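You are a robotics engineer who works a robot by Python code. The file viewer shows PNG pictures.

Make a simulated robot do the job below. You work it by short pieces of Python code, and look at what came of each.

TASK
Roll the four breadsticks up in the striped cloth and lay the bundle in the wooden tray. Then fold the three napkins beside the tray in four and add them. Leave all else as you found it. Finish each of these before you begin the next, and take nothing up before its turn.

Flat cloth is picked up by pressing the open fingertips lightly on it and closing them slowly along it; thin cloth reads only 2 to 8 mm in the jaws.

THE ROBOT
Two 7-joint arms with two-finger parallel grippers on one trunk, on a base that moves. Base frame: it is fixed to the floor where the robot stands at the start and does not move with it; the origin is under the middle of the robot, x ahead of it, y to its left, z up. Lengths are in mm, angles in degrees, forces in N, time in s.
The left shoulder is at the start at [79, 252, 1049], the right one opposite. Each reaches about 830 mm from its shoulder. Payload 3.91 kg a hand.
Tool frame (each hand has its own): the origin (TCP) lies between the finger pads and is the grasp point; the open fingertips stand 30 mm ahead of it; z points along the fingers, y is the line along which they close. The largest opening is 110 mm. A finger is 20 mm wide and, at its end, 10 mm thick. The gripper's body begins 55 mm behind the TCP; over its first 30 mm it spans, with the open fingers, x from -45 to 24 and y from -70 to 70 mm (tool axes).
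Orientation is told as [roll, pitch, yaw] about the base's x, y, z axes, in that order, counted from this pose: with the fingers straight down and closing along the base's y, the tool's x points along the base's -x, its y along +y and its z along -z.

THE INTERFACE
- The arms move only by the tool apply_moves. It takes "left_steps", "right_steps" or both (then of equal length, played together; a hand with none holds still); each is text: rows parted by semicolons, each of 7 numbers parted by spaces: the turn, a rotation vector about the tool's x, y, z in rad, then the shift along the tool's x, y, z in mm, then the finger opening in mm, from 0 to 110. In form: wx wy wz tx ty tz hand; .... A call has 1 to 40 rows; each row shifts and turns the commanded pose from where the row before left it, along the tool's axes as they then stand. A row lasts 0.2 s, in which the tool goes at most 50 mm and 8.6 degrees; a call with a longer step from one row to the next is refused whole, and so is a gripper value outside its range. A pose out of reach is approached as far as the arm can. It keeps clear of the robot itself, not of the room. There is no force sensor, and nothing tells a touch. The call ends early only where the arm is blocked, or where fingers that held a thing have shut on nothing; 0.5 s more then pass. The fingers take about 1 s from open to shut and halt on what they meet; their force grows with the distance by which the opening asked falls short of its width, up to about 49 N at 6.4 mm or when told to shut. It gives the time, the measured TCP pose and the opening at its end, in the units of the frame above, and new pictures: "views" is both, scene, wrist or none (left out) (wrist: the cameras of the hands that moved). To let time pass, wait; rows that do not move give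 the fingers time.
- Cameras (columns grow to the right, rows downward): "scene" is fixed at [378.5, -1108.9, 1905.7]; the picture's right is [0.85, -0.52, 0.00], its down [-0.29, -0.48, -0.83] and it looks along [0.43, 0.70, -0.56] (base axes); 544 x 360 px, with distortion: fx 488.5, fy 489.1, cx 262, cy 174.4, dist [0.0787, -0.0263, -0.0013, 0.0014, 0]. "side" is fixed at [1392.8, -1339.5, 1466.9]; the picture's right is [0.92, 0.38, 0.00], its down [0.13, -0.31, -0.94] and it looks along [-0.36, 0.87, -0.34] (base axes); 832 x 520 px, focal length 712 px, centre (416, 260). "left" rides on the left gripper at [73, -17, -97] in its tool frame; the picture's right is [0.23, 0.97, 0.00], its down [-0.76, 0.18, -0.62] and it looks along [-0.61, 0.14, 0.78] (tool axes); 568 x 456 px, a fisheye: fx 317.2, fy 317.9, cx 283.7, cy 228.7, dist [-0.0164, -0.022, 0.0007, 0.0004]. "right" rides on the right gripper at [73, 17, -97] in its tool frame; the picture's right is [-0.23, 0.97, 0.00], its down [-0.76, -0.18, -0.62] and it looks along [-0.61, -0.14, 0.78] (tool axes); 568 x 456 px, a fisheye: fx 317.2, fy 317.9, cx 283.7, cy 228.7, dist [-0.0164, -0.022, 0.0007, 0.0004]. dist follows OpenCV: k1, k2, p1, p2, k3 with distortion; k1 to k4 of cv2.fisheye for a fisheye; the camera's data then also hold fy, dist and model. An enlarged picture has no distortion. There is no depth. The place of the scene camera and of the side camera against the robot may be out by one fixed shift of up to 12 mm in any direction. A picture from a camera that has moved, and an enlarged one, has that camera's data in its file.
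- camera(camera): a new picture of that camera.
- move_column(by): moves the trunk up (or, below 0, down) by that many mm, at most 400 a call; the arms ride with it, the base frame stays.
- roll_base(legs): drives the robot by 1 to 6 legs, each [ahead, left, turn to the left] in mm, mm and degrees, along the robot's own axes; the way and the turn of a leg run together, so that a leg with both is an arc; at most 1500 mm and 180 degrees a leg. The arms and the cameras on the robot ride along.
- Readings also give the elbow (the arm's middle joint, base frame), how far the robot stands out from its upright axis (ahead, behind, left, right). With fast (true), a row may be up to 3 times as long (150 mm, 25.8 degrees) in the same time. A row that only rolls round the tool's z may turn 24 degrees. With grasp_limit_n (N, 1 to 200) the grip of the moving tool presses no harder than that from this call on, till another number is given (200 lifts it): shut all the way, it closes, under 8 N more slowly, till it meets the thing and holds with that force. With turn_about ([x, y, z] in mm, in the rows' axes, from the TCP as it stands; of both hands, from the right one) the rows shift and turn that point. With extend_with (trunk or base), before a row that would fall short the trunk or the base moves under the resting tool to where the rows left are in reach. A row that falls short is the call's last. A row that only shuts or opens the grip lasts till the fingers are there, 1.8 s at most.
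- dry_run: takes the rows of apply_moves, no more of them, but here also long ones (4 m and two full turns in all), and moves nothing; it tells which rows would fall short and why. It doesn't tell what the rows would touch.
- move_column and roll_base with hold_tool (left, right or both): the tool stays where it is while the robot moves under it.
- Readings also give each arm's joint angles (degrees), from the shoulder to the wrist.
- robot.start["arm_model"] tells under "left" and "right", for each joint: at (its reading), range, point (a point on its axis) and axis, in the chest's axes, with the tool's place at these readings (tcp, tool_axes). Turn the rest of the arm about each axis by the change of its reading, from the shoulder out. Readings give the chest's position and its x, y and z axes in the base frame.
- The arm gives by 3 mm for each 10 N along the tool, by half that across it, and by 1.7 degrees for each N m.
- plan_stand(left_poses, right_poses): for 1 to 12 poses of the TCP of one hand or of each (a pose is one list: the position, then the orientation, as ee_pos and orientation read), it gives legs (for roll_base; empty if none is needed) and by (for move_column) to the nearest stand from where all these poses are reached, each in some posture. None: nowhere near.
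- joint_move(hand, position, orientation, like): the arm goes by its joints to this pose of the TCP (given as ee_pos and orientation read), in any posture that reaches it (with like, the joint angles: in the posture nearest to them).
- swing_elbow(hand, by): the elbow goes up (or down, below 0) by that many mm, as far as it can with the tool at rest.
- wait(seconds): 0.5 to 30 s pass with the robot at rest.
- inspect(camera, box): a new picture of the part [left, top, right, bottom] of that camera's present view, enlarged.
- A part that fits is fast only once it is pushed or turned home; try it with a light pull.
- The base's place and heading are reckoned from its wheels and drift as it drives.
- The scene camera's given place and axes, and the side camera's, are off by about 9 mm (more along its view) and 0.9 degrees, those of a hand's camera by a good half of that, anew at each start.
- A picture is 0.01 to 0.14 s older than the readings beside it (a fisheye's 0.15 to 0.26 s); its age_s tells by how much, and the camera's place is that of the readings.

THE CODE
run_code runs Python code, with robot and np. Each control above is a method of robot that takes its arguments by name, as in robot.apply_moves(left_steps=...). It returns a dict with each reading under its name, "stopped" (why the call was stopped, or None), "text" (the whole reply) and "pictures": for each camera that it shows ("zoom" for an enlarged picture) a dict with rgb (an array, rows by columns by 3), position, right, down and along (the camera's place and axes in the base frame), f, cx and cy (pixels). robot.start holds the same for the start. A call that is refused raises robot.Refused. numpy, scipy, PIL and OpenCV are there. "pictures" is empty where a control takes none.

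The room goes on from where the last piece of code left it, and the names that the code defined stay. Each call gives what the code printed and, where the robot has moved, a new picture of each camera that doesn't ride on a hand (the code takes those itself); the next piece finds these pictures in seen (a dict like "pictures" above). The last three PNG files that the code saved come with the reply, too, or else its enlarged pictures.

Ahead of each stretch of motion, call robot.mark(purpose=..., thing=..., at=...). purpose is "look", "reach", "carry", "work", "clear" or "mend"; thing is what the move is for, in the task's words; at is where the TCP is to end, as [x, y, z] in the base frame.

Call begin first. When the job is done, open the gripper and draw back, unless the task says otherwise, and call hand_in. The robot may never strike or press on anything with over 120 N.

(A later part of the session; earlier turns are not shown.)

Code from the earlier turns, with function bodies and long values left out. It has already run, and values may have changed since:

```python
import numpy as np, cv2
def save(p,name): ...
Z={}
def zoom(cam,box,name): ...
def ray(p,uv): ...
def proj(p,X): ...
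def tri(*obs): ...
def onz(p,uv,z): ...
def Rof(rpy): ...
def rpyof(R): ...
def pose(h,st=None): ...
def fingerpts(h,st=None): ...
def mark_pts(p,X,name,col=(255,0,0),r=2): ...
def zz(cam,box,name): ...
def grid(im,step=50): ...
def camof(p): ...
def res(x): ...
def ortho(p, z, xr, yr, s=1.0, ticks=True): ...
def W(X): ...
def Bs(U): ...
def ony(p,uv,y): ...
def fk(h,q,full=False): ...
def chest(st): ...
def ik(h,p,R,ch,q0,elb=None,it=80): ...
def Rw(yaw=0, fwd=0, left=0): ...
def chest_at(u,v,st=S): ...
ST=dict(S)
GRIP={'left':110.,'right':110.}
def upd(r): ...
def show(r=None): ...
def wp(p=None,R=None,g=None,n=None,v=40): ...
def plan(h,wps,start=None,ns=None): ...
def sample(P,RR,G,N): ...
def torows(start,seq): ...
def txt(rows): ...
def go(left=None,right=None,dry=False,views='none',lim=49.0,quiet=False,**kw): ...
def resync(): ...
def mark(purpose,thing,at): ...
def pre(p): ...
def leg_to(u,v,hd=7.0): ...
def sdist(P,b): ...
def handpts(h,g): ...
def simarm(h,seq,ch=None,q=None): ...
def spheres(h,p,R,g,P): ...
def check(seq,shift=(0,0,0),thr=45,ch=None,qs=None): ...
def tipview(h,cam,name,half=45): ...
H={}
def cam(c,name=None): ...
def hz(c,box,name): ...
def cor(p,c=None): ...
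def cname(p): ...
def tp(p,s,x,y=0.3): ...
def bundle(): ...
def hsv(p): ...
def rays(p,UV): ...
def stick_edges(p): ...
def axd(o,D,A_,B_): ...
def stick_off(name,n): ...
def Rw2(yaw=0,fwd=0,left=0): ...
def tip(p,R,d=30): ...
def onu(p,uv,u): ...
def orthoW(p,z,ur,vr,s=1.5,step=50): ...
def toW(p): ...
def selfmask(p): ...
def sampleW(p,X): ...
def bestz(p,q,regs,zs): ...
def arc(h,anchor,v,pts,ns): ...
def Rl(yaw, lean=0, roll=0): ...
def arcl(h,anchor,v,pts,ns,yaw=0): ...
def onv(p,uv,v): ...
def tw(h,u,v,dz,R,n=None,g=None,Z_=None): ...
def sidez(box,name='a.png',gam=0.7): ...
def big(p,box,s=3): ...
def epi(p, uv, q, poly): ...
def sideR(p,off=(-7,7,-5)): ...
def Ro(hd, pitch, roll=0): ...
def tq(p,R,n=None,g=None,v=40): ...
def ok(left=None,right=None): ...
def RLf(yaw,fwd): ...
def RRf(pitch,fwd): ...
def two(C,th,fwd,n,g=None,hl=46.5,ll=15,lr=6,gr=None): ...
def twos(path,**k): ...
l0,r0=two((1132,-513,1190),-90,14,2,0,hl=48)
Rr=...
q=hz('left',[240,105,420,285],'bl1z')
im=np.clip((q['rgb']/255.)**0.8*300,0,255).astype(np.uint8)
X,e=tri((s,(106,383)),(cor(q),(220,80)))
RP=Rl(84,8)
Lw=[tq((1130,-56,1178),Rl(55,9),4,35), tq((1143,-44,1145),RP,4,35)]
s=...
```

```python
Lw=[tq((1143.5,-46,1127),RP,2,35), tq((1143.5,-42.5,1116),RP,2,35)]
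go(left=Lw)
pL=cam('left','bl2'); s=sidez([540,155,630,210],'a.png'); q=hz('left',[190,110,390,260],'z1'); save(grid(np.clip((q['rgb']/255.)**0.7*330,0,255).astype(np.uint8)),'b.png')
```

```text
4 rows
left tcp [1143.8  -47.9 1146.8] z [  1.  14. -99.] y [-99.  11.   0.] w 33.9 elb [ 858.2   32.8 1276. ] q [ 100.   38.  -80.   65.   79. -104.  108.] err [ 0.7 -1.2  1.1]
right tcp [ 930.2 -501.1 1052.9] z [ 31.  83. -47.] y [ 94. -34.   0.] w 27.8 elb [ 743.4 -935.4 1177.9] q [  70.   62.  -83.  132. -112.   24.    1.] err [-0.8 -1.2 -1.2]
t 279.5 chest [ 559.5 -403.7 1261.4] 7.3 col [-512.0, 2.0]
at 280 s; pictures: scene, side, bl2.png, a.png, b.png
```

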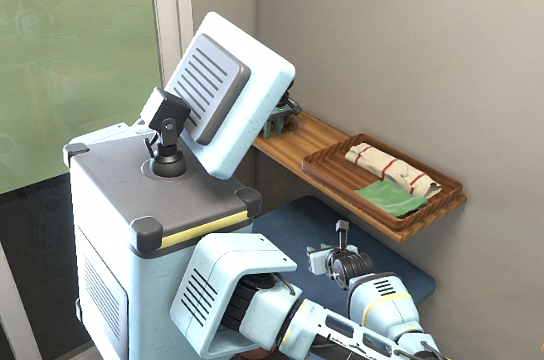

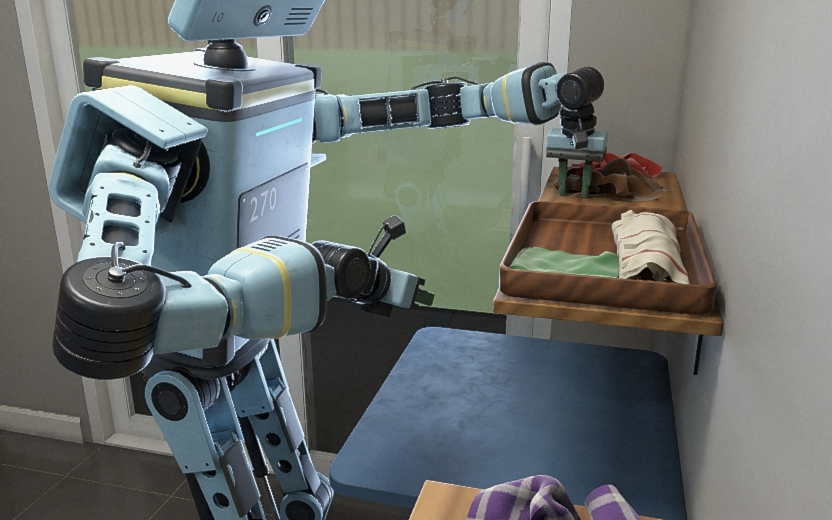

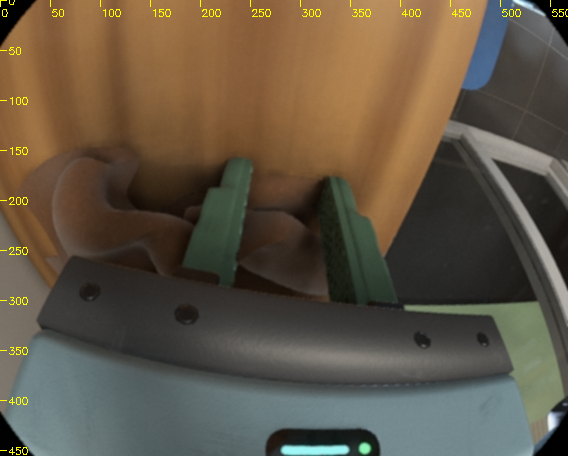

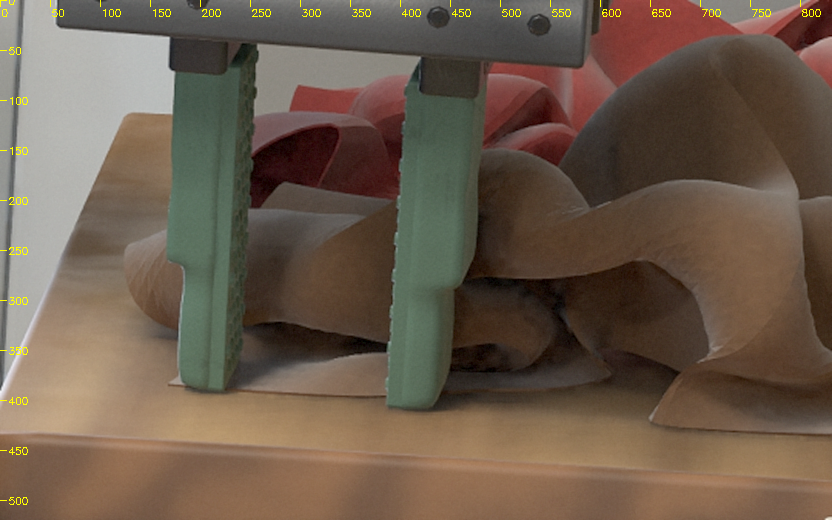

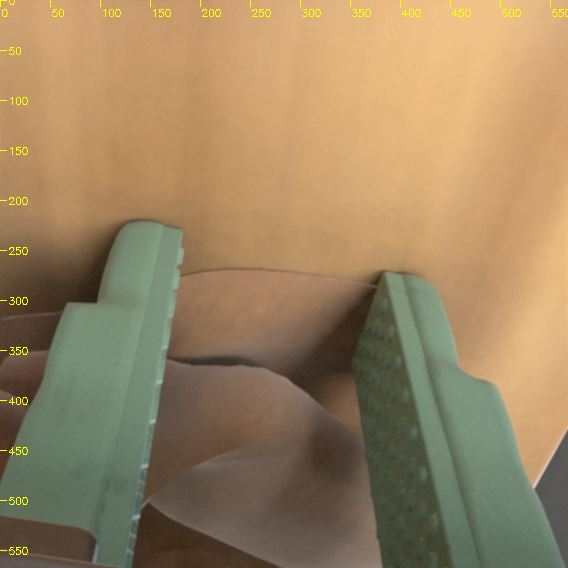

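```python
RP=Rl(84,0)
Lw=[tq((1145,-41,1121.5),Rl(84,4),1,35), tq((1147,-38,1121),RP,1,35), tq((1147,-37.5,1115),RP,1,35), tq((1147,-37.5,1115),RP,1,35)]
go(left=Lw); GRIP['left']=34
mark('work','brown napkin',Lw[-1]['p']); go(left=[tq((1147,-37.5,1115),RP,4,16)])
pL=cam('left','bl2'); s=sidez([540,155,630,210],'a.png'); q=hz('left',[190,110,390,260],'z1'); save(grid(np.clip((q['rgb']/255.)**0.7*330,0,255).astype(np.uint8)),'b.png')
```

```text
4 rows
left tcp [1147.   -37.8 1146.4] z [   0.    0. -100.] y [-100.   10.   -0.] w 33.9 elb [ 854.8   37.1 1271. ] q [  98.   39.  -76.   60.   83. -103.  104.] err [ 0.  -0.3  1.4]
right tcp [ 930.  -501.1 1052.9] z [ 31.  83. -47.] y [ 94. -34.   0.] w 27.8 elb [ 743.4 -935.4 1177.9] q [  70.   62.  -83.  132. -112.   24.    1.] err [-1.  -1.2 -1.2]
t 280.5 chest [ 559.4 -403.7 1261.4] 7.3 col [-512.0, 2.0]
4 rows
left tcp [1147.4  -37.9 1146.4] z [  -0.   -0. -100.] y [-99.  11.   0.] w 14.4 elb [ 855.8   36.  1271. ] q [  98.   39.  -76.   60.   83. -103.  104.] err [ 0.4 -0.4  1.4]
right tcp [ 930.2 -500.9 1052.8] z [ 31.  83. -47.] y [ 94. -34.   0.] w 27.8 elb [ 743.4 -935.4 1177.9] q [  70.   62.  -83.  132. -113.   24.    1.] err [-0.8 -1.  -1.3]
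t 282.3 chest [ 559.7 -403.5 1261.3] 7.3 col [-512.0, 2.0]
at 282 s; pictures: scene, side, bl2.png, a.png, b.png
```

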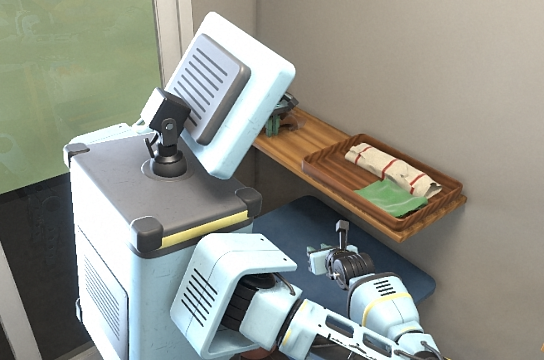

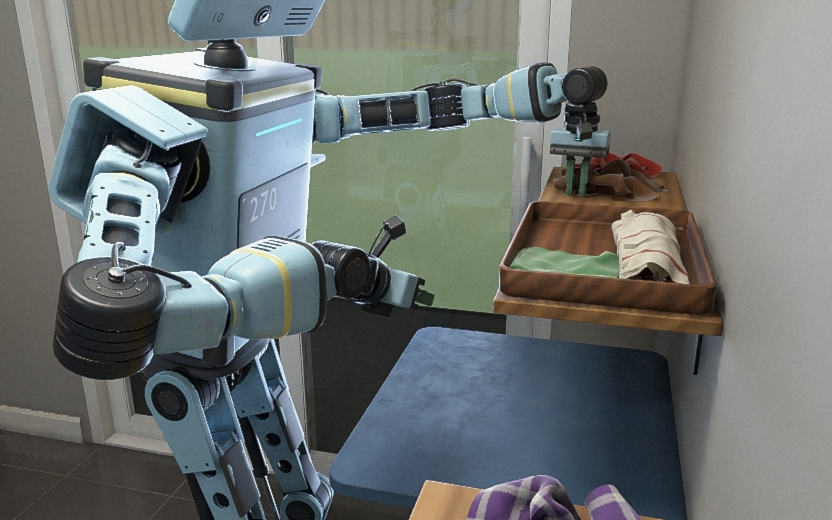

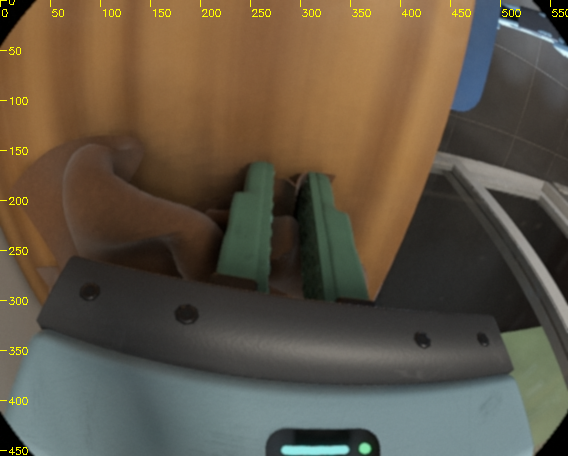

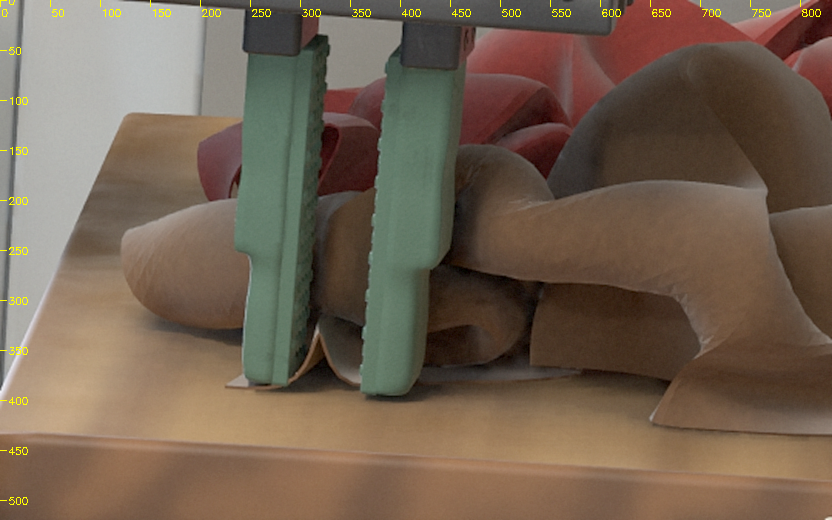

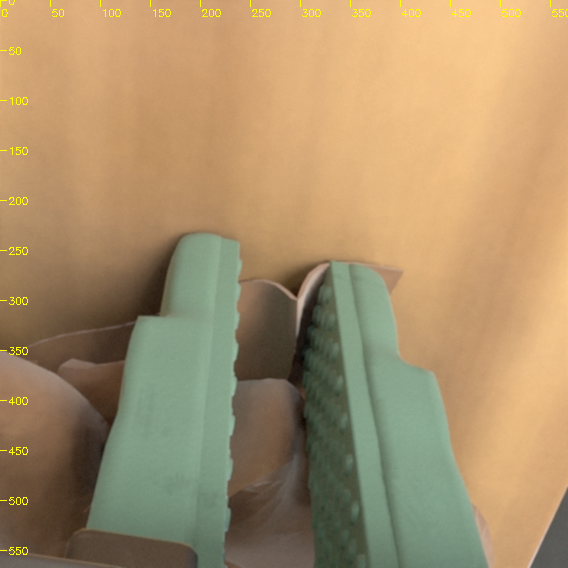

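```python
GRIP['left']=14
r=go(left=[tq((1147,-37.5,1115.3),RP,3,0),tq((1147,-37.5,1115.3),RP,1,0)])
Lw=[tq((1142,-42,1190),RLf(74,4),3,0),tq((1108,-70,1315),RLf(40,20),5,0),tq((1025,-150,1390),RLf(-10,28),6,0),tq((972,-260,1335),RLf(-65,22),7,0),tq((965,-310,1245),RLf(-105,10),6,0)]
if ST['left_gripper_width']>1 and not r['stopped'] and ok(Lw):
    mark('carry','brown napkin',Lw[-1]['p']); go(left=Lw)
pR=cam('right','br1'); pL=cam('left','bl3'); s=sidez([380,110,600,400],'a.png')
```

```text
4 rows
left tcp [1147.2  -38.  1146.4] z [   0.   -0. -100.] y [-99.  11.  -0.] w 2.2 elb [ 854.8   37.3 1271. ] q [  98.   39.  -76.   60.   83. -103.  104.] err [ 0.2 -0.5  1.1]
right tcp [ 930.2 -500.9 1052.9] z [ 31.  83. -47.] y [ 94. -34.   0.] w 27.8 elb [ 743.4 -935.4 1177.9] q [  70.   62.  -83.  132. -113.   24.    1.] err [-0.8 -1.  -1.2]
t 283.9 chest [ 559.8 -403.6 1261.3] 7.3 col [-512.0, 2.0]
dry 27 rows: every row is in reach
left maxerr 0.5 end q [ 110.   26.  -68.  106.   99. -111.  -23.] elb [ 881.  -32. 1336.] {'shelf/finger': (28, 0)}
between arms (229, 26, 'finger', 'cam')
27 rows
left tcp [ 960.4 -309.8 1272.7] z [ 17.  -0. -98.] y [ 95. -26.  17.] w 2.2 elb [ 857.1  -17.6 1387.2] q [122.  29. -83. 106. 106. -99. -25.] err [ 0.6  0.2 -1.8]
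right tcp [ 930.5 -500.6 1053.1] z [ 30.  83. -47.] y [ 94. -34.   0.] w 27.8 elb [ 743.4 -935.7 1176.9] q [  70.   62.  -83.  132. -113.   24.    1.] err [-0.4 -0.7 -1. ]
t 289.8 chest [ 560.7 -403.5 1260.9] 7.5 col [-512.0, 2.0]
at 291 s; pictures: scene, side, br1.png, bl3.png, a.png
```

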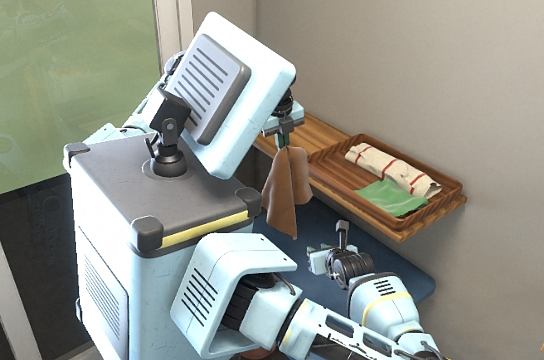

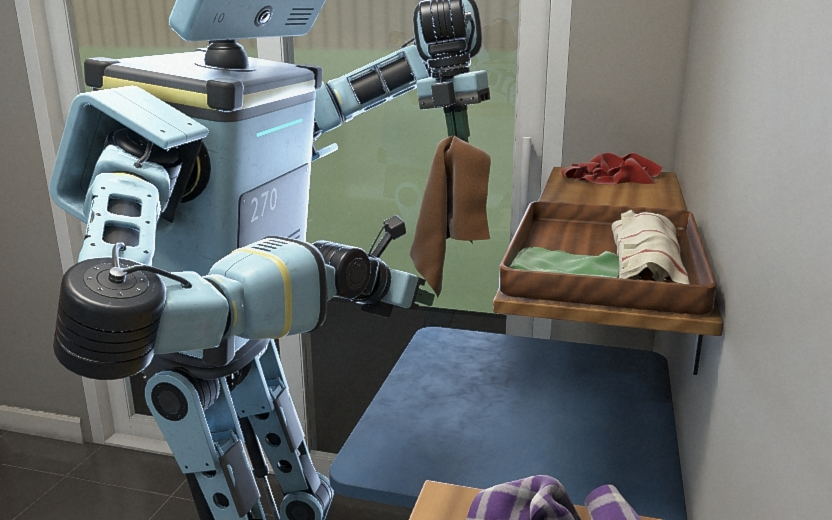

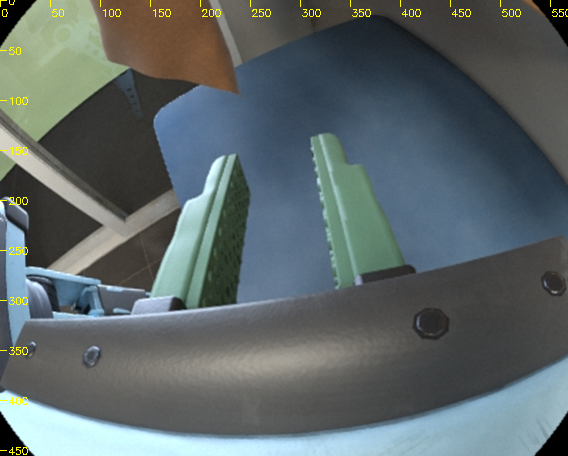

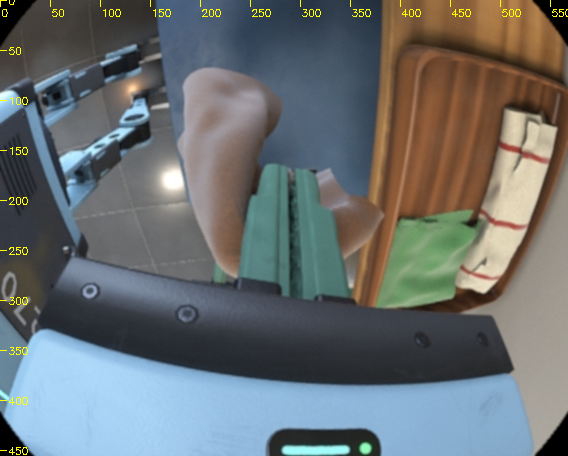

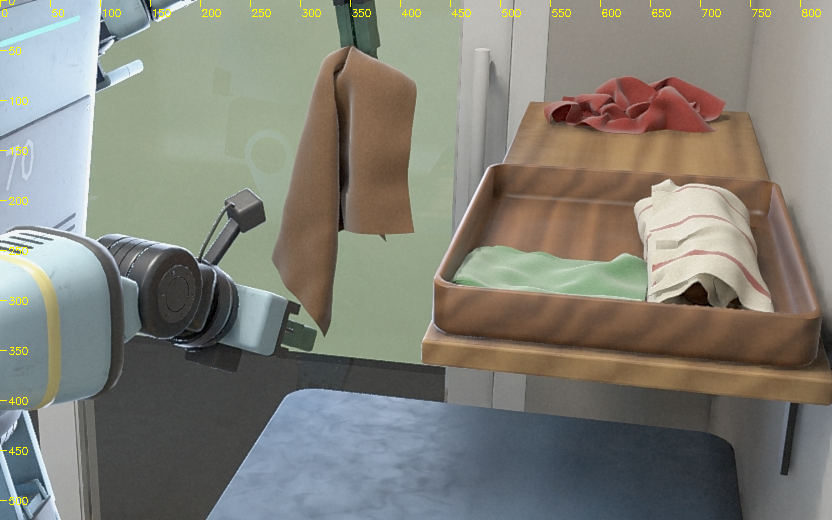

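```python
p=zz('scene',[240,130,340,245],'sc'); save(grid(p['rgb']),'b.png'); sc=cor(p)
s=sidez([395,120,515,305],'a.png')
```

```text
at 292 s; pictures: b.png, a.png
```

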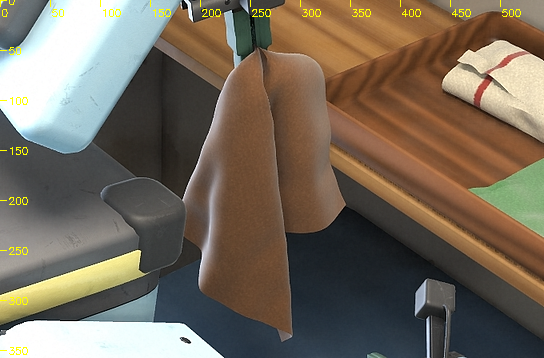

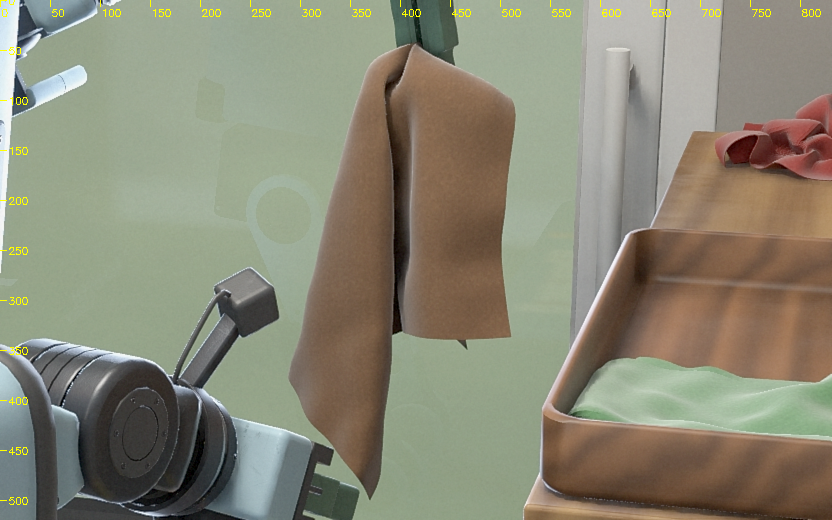

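```python
for nm,a,b in[('B',(511,337),(346,207)),('D',(371,499),(291,338)),('apex',(413,45),(262,50)),('knee',(514,105),(322,65)),('fold',(289,376),(200,288))]:
    X,e=tri((s,a),(sc,b)); print(nm,np.round(W(X)),e)
X,e=tri((sideR(Z['zz1']),(371,499)),(cor(pR),(237,93))); print('D right frame',np.round(W(X)),e)
X,e=tri((s,(514,105)),(cor(pL),(383,212))); print('knee',np.round(W(X)),e)
print([np.round(onv(s,(466,349),v)) for v in(-330,-290,-250)])
q=hz('left',[160,50,400,290],'z1'); save(grid(q['rgb']),'c.png')
```

```text
B [1032. -383. 1114.] [1.4, 1.4]
D [ 955. -404. 1014.] [1.6, 1.6]
apex [ 961. -341. 1278.] [0.6, 0.6]
knee [1023. -349. 1246.] [1.2, 1.2]
fold [ 889. -356. 1070.] [1.4, 1.4]
D right frame [ 944. -380. 1001.] [1.9, 1.9]
knee [1020. -331. 1243.] [1.0, 1.0]
[array([ 996., -330., 1088.]), array([ 989., -290., 1075.]), array([ 982., -250., 1062.])]
at 292 s; pictures: c.png
```

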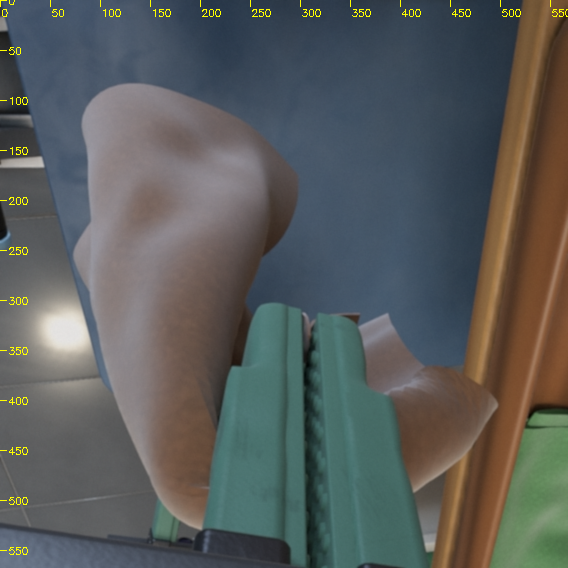

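```python
Lw=[tq((965,-305,1215),RLf(-140,8),5,0),tq((968,-300,1182),RLf(-176,6),5,0)]
Rr=[tq((928,-482,1050),Ro(76,18),5,28),tq((912,-468,1062),Ro(82,8),5,28)]
if ok(Lw,Rr):
    mark('reach','brown napkin',Rr[-1]['p']); go(left=Lw,right=Rr)
    pR=cam('right','br1'); s=sidez([360,150,520,330],'a.png'); p=zz('scene',[240,150,340,275],'sc'); save(grid(p['rgb']),'b.png'); sc=cor(p)
```

```text
dry 10 rows: every row is in reach
left maxerr 0.1 end q [ 111.   30.  -81.  109.  101. -100.  -96.] elb [ 872.   -8. 1334.] {}
right maxerr 0.1 end q [ 45.  61. -62. 126. -45.  23. -78.] elb [ 704. -935. 1122.] {}
between arms (194, 9, 'finger', 'finger')
10 rows
left tcp [ 965.3 -300.2 1210.4] z [ 10.  -0. -99.] y [   7. -100.    1.] w 2.1 elb [ 871.5   -7.2 1334.1] q [ 111.   30.  -81.  109.  101. -100.  -96.] err [ 0.4 -0.2 -1.4]
right tcp [ 907.9 -498.4 1064.9] z [ 14.  98. -14.] y [ 99. -14.   0.] w 27.8 elb [ 702.4 -934.7 1118.9] q [ 44.  61. -61. 126. -45.  23. -78.] err [ 0.1 -0.9 -1.3]
t 294.6 chest [ 561.  -403.4 1260.7] 7.5 col [-512.0, 2.0]
at 296 s; pictures: scene, side, br1.png, a.png, b.png
```

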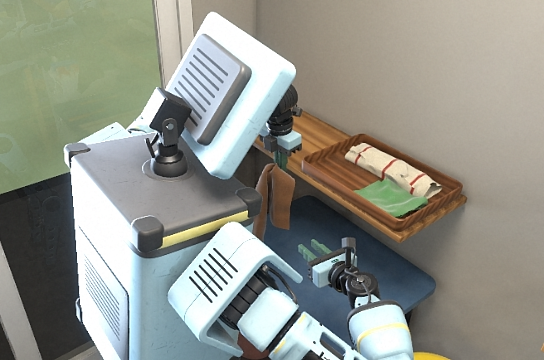

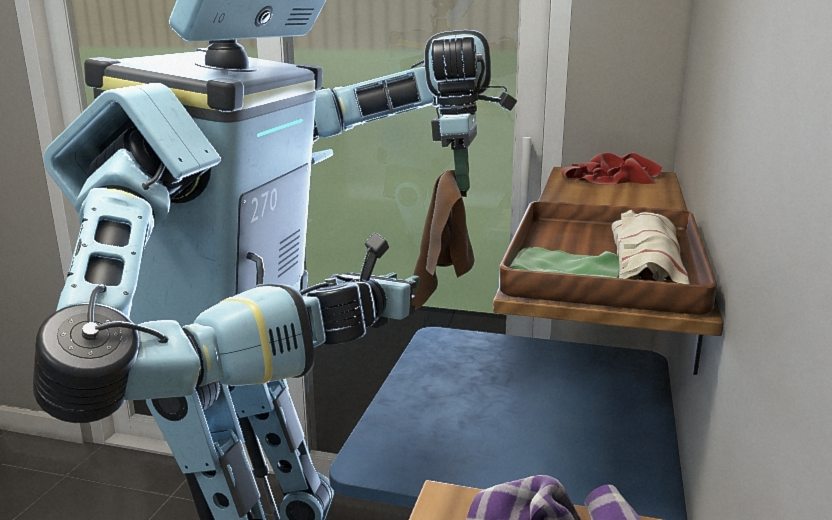

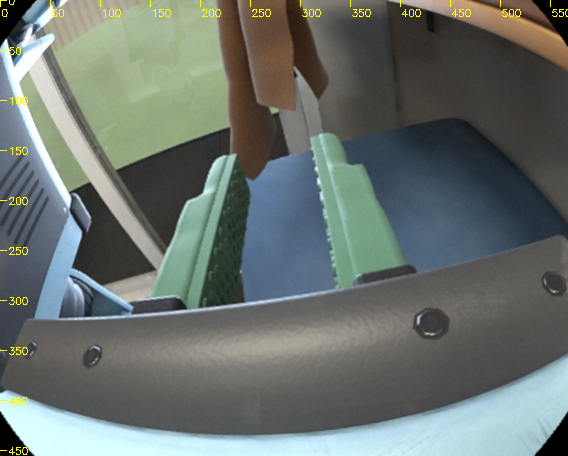

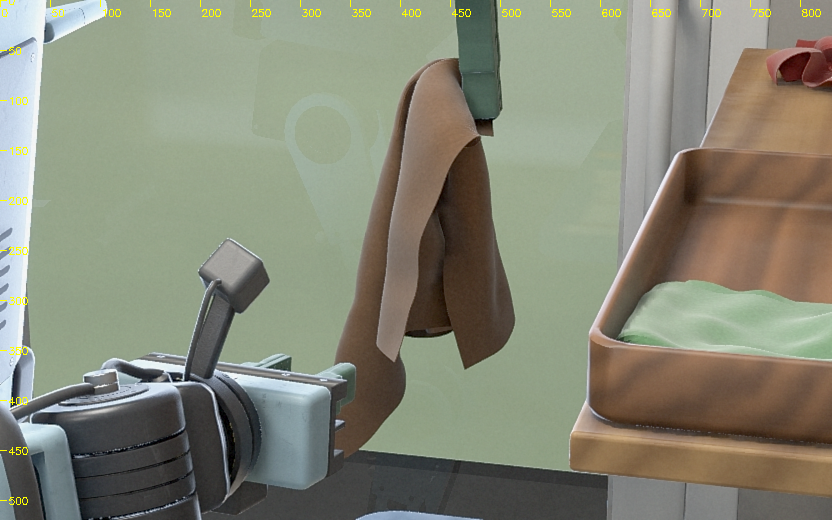

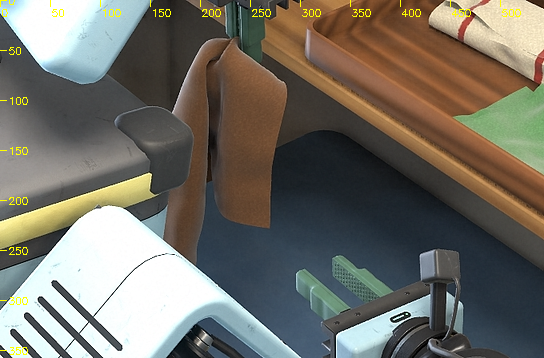

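```python
q=hz('right',[210,0,350,140],'z1'); save(grid(q['rgb']),'c.png')
sR=sideR(Z['zz1'])
for nm,a,b,c in[('B',(394,361),(295,110),(270,228)),('low',(376,343),(258,104),(218,215))]:
    X,e=tri((sR,a),(cor(pR),b)); Y,e2=tri((s,a),(sc,c)); Z_,e3=tri((sideR(Z['sc']),c),(cor(pR),b)); print(nm,np.round(W(X)),e,np.round(W(Y)),e2,np.round(W(Z_)),e3)
X,e=tri((s,(480,137)),(sc,(286,84))); print('knee',np.round(W(X)),e)
X,e=tri((s,(388,250)),(sc,(275,160))); print('edge?',np.round(W(X)),e)
X,e=tri((s,(420,250)),(sc,(275,160))); print('edge?',np.round(W(X)),e)
```

```text
B [ 932. -384. 1042.] [0.1, 0.1] [ 939. -392. 1047.] [0.0, 0.0] [ 932. -385. 1043.] [0.2, 0.2]
low [ 910. -341. 1036.] [0.4, 0.4] [ 916. -342. 1040.] [1.4, 1.4] [ 910. -333. 1034.] [1.4, 1.4]
knee [ 980. -358. 1178.] [1.0, 1.0]
edge? [ 938. -394. 1122.] [5.7, 5.7]
edge? [ 951. -380. 1114.] [0.5, 0.5]
at 296 s; pictures: c.png
```

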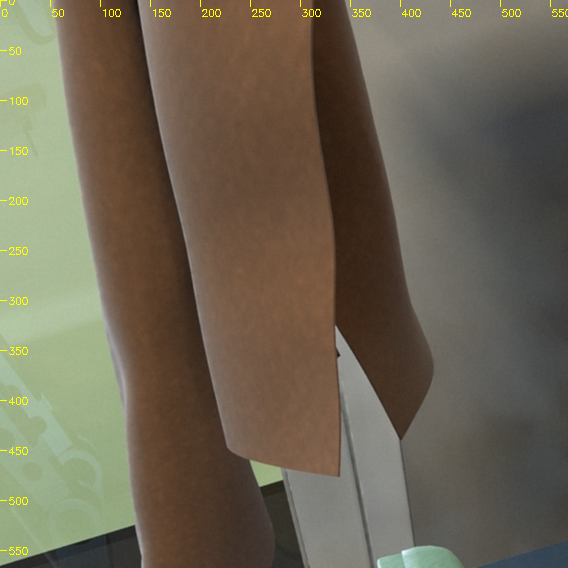

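```python
RC=Ro(93,8)
Rr=[tq((928,-420,1058),Ro(90,8),3,34),tq((926.5,-367,1051.5),RC,3,34)]
if ok(None,Rr):
    mark('reach','brown napkin',Rr[-1]['p']); go(right=Rr)
    pR=cam('right','br2'); q=hz('right',[190,60,370,240],'z1'); save(grid(q['rgb']),'c.png'); p=zz('scene',[245,175,330,260],'sc'); save(grid(p['rgb']),'b.png')
```

```text
dry 6 rows: every row is in reach
right maxerr 0.0 end q [ 56.  42. -71. 113. -52.  29. -71.] elb [ 788. -854. 1087.] {}
between arms (131, 5, 'finger', 'finger')
6 rows
left tcp [ 965.5 -299.9 1210.2] z [ 10.  -0. -99.] y [   7. -100.    1.] w 2.1 elb [ 871.5   -7.2 1334.1] q [ 111.   30.  -81.  109.  101. -100.  -96.] err [ 0.7  0.1 -1.6]
right tcp [ 927.5 -396.7 1054.8] z [ -5.  99. -13.] y [100.   5.  -0.] w 34.8 elb [ 787.1 -854.2 1087. ] q [ 55.  42. -71. 113. -51.  29. -72.] err [-0.6 -0.  -0.9]
t 297.7 chest [ 560.2 -403.2 1261.3] 7.3 col [-512.0, 2.0]
at 298 s; pictures: scene, side, br2.png, c.png, b.png
```

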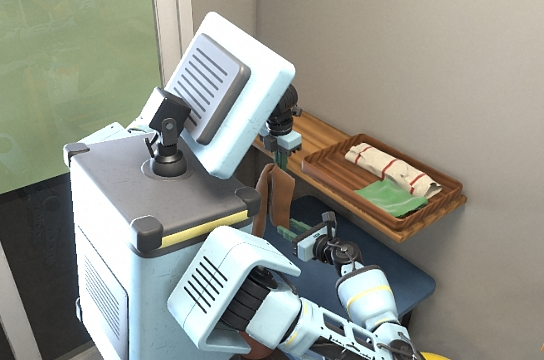

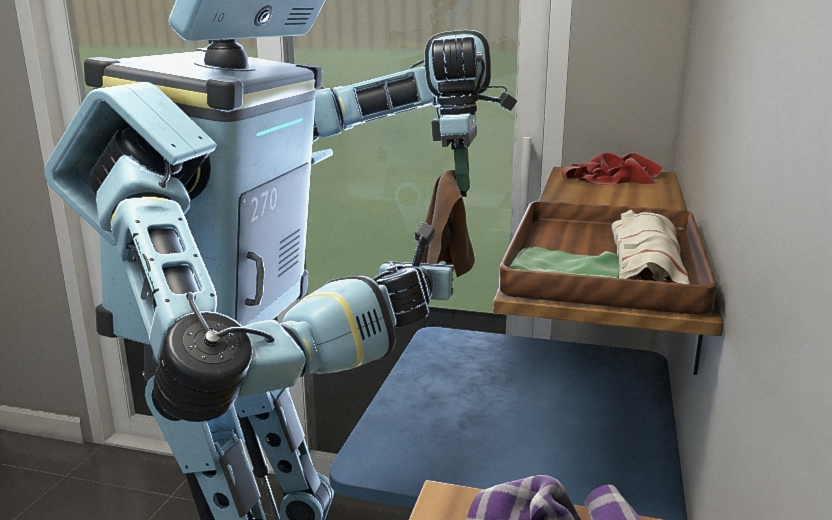

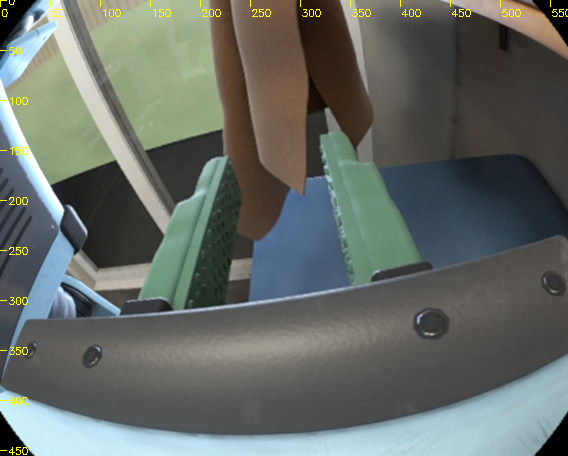

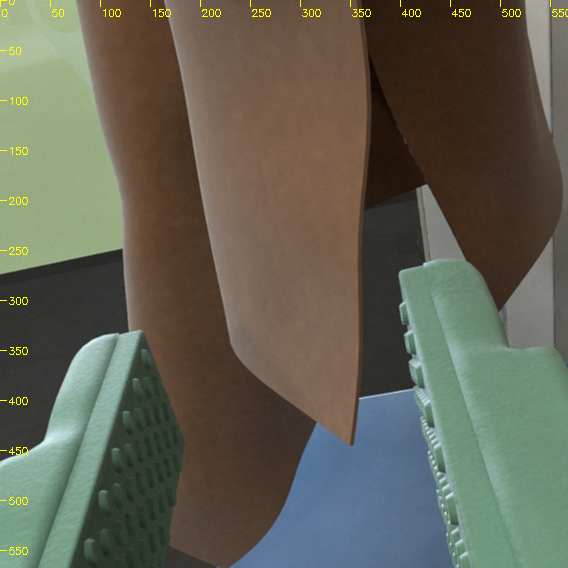

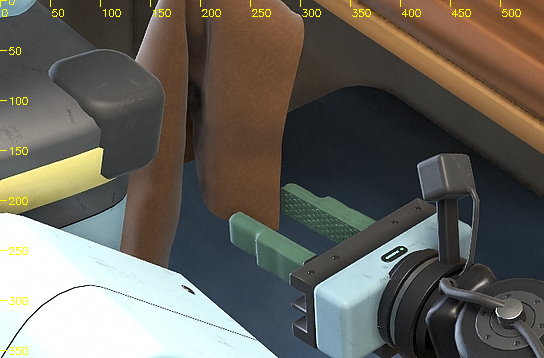

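```python
X,e=tri((cor(H['br1']),(295,110)),(cor(q),(352,446))); p_,R_=pose('right',ST); loc=(X-p_)@R_; print(np.round(W(X)),e,'in tool',np.round(loc,1))
if 8<loc[2]<20 and -16<loc[0]<-3:
    GRIP['right']=34; go(right=[tq((926.5,-367,1051.5),RC,4,0),tq((926.5,-367,1051.5),RC,1,0)])
    pR=cam('right','br3')
```

```text
[ 933. -370. 1036.] [0.4, 0.4] in tool [-15.6   6.7  28.3]
at 298 s; pictures: none, as the robot has not moved
```

```python
o,d=ray(cor(q),(352,446)); scR=sideR(Z['sc'])
for t in range(125,165,4):
    X=o+d*t; print(t,np.round(W(X)),np.round((X-p_)@R_,1),np.round(proj(scR,X[None])[0]))
print(np.round(proj(scR,fingerpts('right',ST))))
```

```text
125 [ 933. -375. 1040.] [-12.    6.8  23.2] [270. 224.]
129 [ 933. -372. 1037.] [-14.2   6.5  26.5] [267. 225.]
133 [ 932. -369. 1035.] [-16.3   6.3  29.9] [263. 226.]
137 [ 932. -366. 1032.] [-18.5   6.1  33.2] [260. 227.]
141 [ 931. -363. 1029.] [-20.7   5.8  36.6] [256. 228.]
145 [ 931. -360. 1027.] [-22.9   5.6  39.9] [252. 229.]
149 [ 931. -357. 1024.] [-25.    5.4  43.3] [249. 230.]
153 [ 930. -354. 1022.] [-27.2   5.1  46.6] [245. 231.]
157 [ 930. -351. 1019.] [-29.4   4.9  50. ] [242. 232.]
161 [ 929. -348. 1016.] [-31.6   4.7  53.3] [238. 233.]
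[[236. 233.]
 [234. 207.]
 [222. 213.]
 [224. 239.]
 [275. 211.]
 [273. 185.]
 [284. 179.]
 [286. 205.]]
at 298 s; pictures: none, as the robot has not moved
```

```python
GRIP['right']=34; mark('work','brown napkin',tip((928,-365,1052),RC))
go(right=[tq((928,-365,1052),RC,4,0),tq((928,-365,1052),RC,1,0)])
pR=cam('right','br3')
# plan of the spread
Lw=[tq((958,-292,1172),RLf(-150,4),4,0),tq((940,-275,1150),RLf(-115,2),5,0),tq((925,-262,1125),RLf(-92,0),4,0)]
Rr=[tq((930,-385,1078),Ro(92,35),4,0),tq((925,-415,1115),Ro(90,65),5,0),tq((918,-430,1140),Ro(90,84),4,0)]
ok(Lw,Rr)
```

```text
5 rows
left tcp [ 965.4 -300.1 1210.2] z [ 10.  -0. -99.] y [   7. -100.    1.] w 2.1 elb [ 871.5   -7.2 1334.1] q [ 111.   30.  -81.  109.  101. -100.  -96.] err [ 0.6 -0.1 -1.6]
right tcp [ 929.  -395.5 1054.3] z [ -5.  99. -13.] y [100.   5.  -0.] w 1.6 elb [ 788.  -852.5 1087. ] q [ 56.  41. -71. 112. -51.  29. -72.] err [-0.5 -0.8 -1.9]
t 299.1 chest [ 560.2 -403.5 1261.3] 7.3 col [-512.0, 2.0]
dry 13 rows: every row is in reach
left maxerr 0.1 end q [111.  39. -89. 120. 104. -93. -11.] elb [ 848.   36. 1323.] {}
right maxerr 0.4 end q [ 124.   23. -101.  113.  -67.   75.   -4.] elb [ 868. -755. 1396.] {}
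between arms (41, 12, 'wrist', 'cam')
at 299 s; pictures: scene, side, br3.png
```

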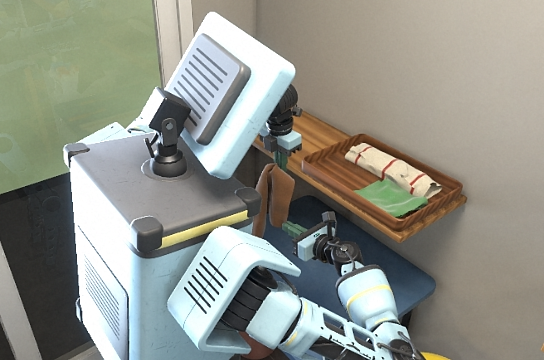

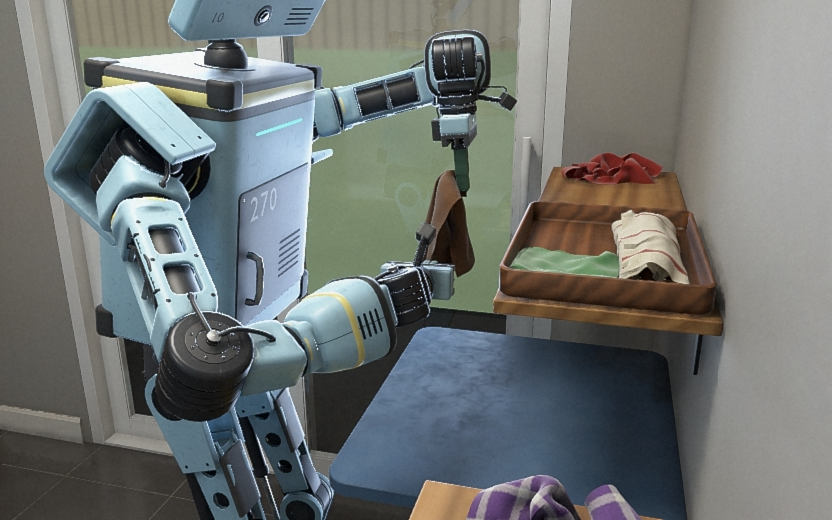

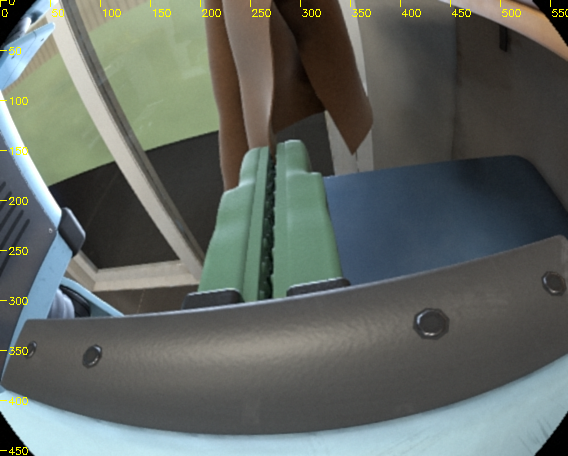

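```python
r=go(left=[tq((966,-299,1181),RLf(-170,5),2,0)],grasp_limit_n=4)
Lw=[tq((958,-292,1172),RLf(-150,4),3,0),tq((940,-272,1150),RLf(-115,2),5,0),tq((925,-250,1125),RLf(-92,0),5,0)]
Rr=[tq((930,-385,1078),Ro(92,33),3,0),tq((925,-410,1115),Ro(90,62),5,0),tq((918,-440,1140),Ro(90,82),5,0)]
if ST['left_gripper_width']>1 and ok(Lw,Rr):
    mark('work','brown napkin',Rr[-1]['p']); go(left=Lw,right=Rr)
pR=cam('right','br3'); pL=cam('left','bl3'); s=sidez([340,150,540,420],'a.png')
```

```text
2 rows
left tcp [ 964.5 -299.3 1209.1] z [   8.    0. -100.] y [ 17. -99.   1.] w 2.5 elb [ 871.5   -7.2 1334.1] q [ 111.   30.  -82.  109.  102. -100.  -90.] err [ 1.1 -0.3 -1.8]
right tcp [ 929.  -395.5 1054.3] z [ -5.  99. -13.] y [100.   5.  -0.] w 1.6 elb [ 788.  -852.5 1087. ] q [ 56.  41. -71. 112. -51.  29. -72.] err [-0.5 -0.8 -1.9]
t 299.9 chest [ 560.2 -403.5 1261.3] 7.3 col [-512.0, 2.0]
dry 13 rows: every row is in reach
left maxerr 0.1 end q [110.  41. -89. 121. 103. -93. -12.] elb [ 842.   46. 1320.] {}
right maxerr 0.5 end q [ 123.   26. -101.  115.  -67.   74.   -5.] elb [ 864. -773. 1391.] {}
between arms (59, 8, 'body', 'cam')
13 rows
left tcp [ 925.4 -249.8 1153.6] z [   0.    0. -100.] y [100.  -3.   0.] w 2.5 elb [ 843.1   46.6 1319.1] q [110.  41. -89. 121. 103. -93. -12.] err [ 0.4  0.2 -1.4]
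right tcp [ 917.8 -444.5 1168.7] z [ -0.  14. -99.] y [100.  -0.  -0.] w 1.6 elb [ 865.2 -774.1 1388.9] q [ 124.   26. -100.  115.  -67.   74.   -5.] err [-0.2 -0.3 -1. ]
t 303.1 chest [ 561.  -403.4 1260.5] 7.6 col [-512.0, 2.0]
at 304 s; pictures: scene, side, br3.png, bl3.png, a.png
```

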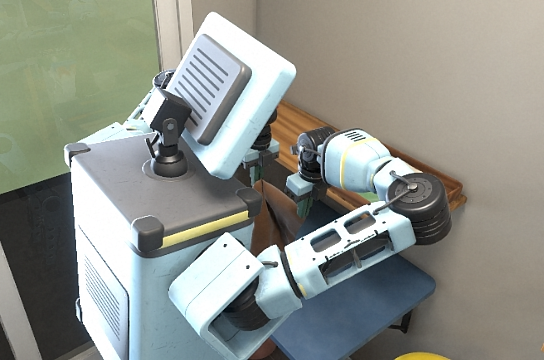

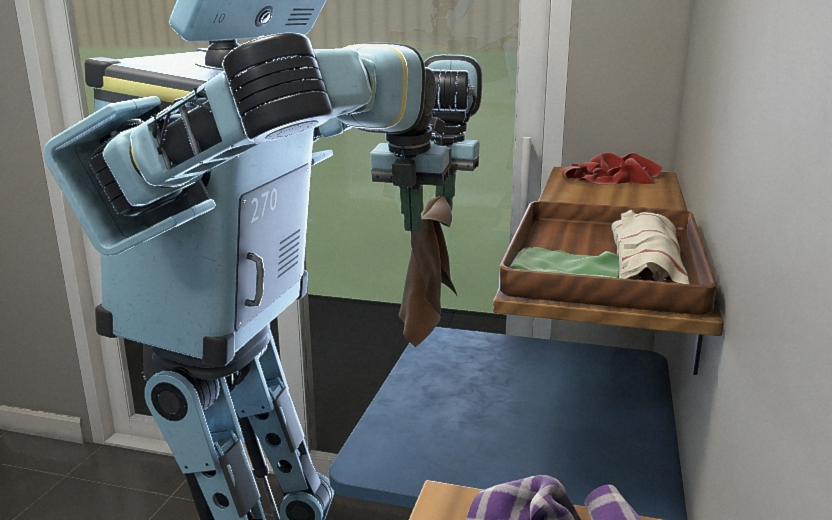

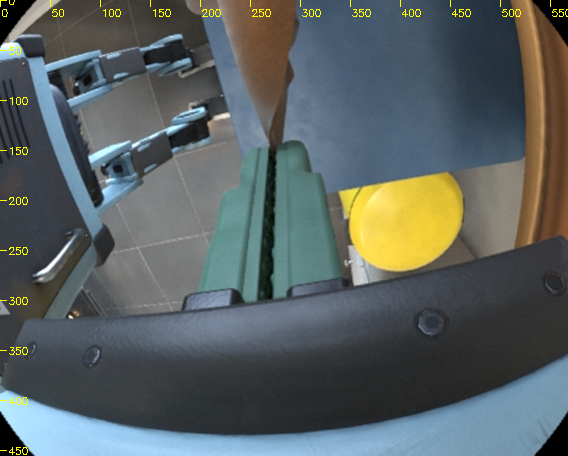

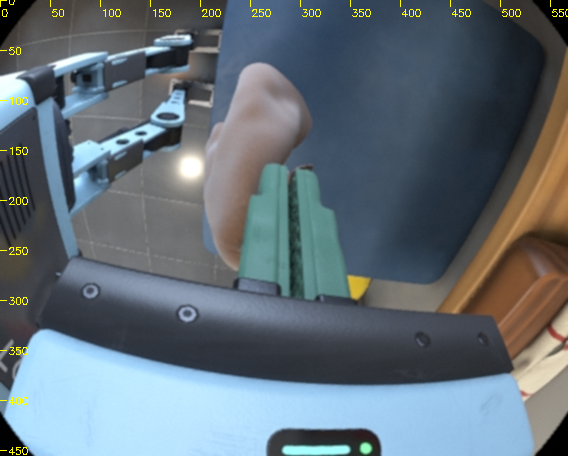

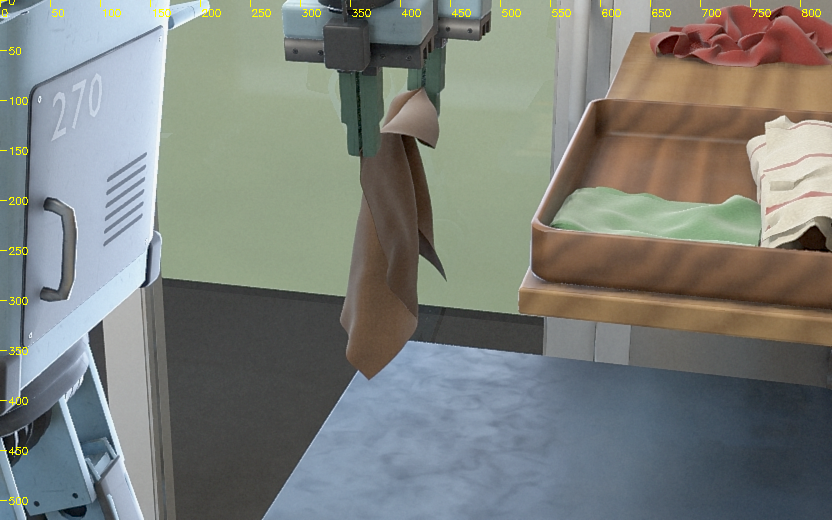

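```python
Lw=[tq((918,-228,1118),RLf(-90,0),5,0)]; Rr=[tq((911,-462,1140),Ro(90,86),5,0)]
if ok(Lw,Rr): go(left=Lw,right=Rr)
pR=cam('right','br3'); pL=cam('left','bl3'); s=sidez([340,150,540,420],'a.png')
```

```text
dry 5 rows: every row is in reach
left maxerr 0.0 end q [110.  46. -89. 124. 103. -93. -12.] elb [ 828.   66. 1314.] {}
right maxerr 0.0 end q [ 125.   27. -101.  117.  -67.   77.   -5.] elb [ 859. -779. 1397.] {}
between arms (75, 0, 'wrist', 'cam')
5 rows
left tcp [ 918.  -227.9 1146.8] z [   1.    0. -100.] y [100.  -1.   1.] w 2.4 elb [ 826.2   65.7 1317. ] q [111.  46. -90. 124. 103. -92. -12.] err [-0.   0.1 -1.2]
right tcp [ 910.8 -464.9 1168.8] z [  -0.    8. -100.] y [100.   0.  -0.] w 1.6 elb [ 859.1 -781.6 1395.1] q [ 125.   27. -101.  117.  -67.   77.   -5.] err [-0.2 -0.8 -1.1]
t 306.7 chest [ 560.3 -403.6 1261.1] 7.4 col [-512.0, 2.0]
at 308 s; pictures: scene, side, br3.png, bl3.png, a.png
```

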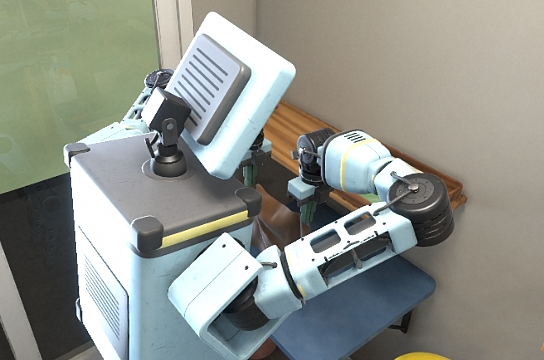

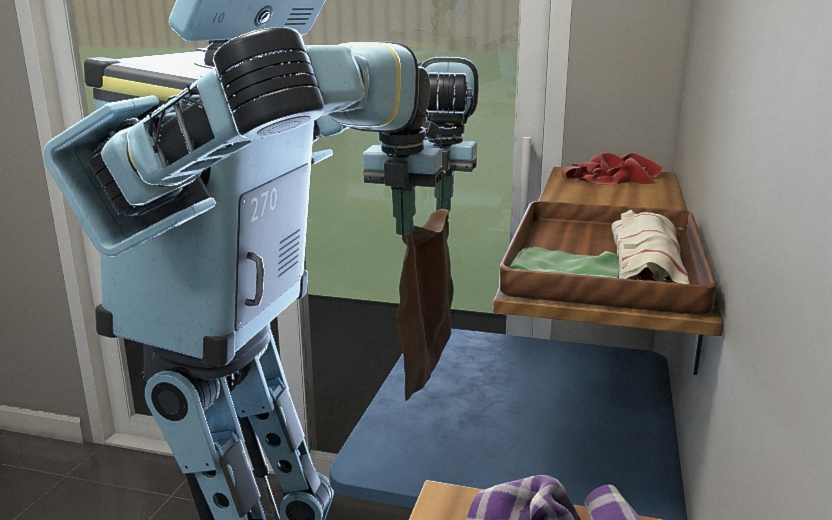

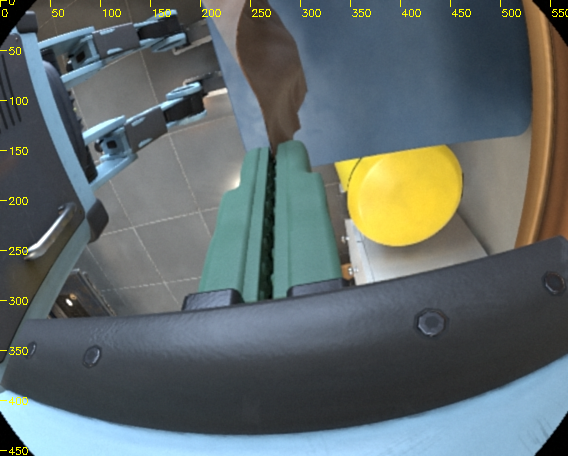

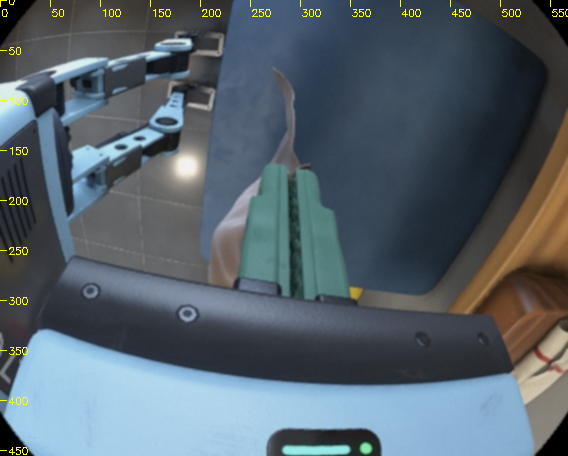

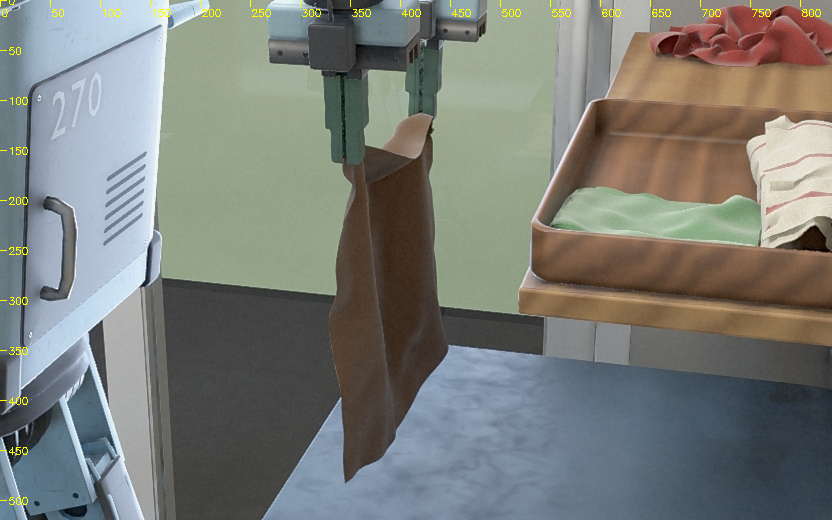

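```python
print('bottom R',np.round(onv(s,(346,482),-480)),'bottom L',np.round(onv(s,(448,348),-215)))
Lw=[tq((862,-207,1078),RLf(-90,-6),6,0)]; Rr=[tq((855,-467,1098),RRf(88,-6),6,0)]
if ok(Lw,Rr):
    mark('work','brown napkin',Rr[-1]['p']); go(left=Lw,right=Rr,grasp_limit_n=200)
pR=cam('right','br3'); pL=cam('left','bl3'); s=sidez([320,170,520,440],'a.png')
```

```text
bottom R [ 912. -480.  849.] bottom L [ 948. -215.  865.]
dry 6 rows: every row is in reach
left maxerr 0.2 end q [107.  52. -93. 133. 104. -90.  -9.] elb [ 806.   91. 1295.] {}
right maxerr 0.2 end q [ 122.   26. -104.  124.  -67.   74.    2.] elb [ 867. -776. 1382.] {}
between arms (105, 0, 'body', 'cam')
6 rows
left tcp [ 865.1 -206.8 1107.4] z [-10.   1. -99.] y [ 99.  -0. -10.] w 1.9 elb [ 807.1   91.3 1293.1] q [107.  51. -92. 133. 103. -91.  -9.] err [ 0.   0.2 -0.4]
right tcp [ 857.8 -468.6 1126.8] z [-10.   4. -99.] y [100.  -0. -10.] w 1.6 elb [ 866.8 -776.6 1384. ] q [ 123.   26. -104.  125.  -67.   73.    2.] err [-0.4 -0.6 -1. ]
t 310.8 chest [ 560.8 -403.6 1260.7] 7.6 col [-512.0, 2.0]
at 312 s; pictures: scene, side, br3.png, bl3.png, a.png
```

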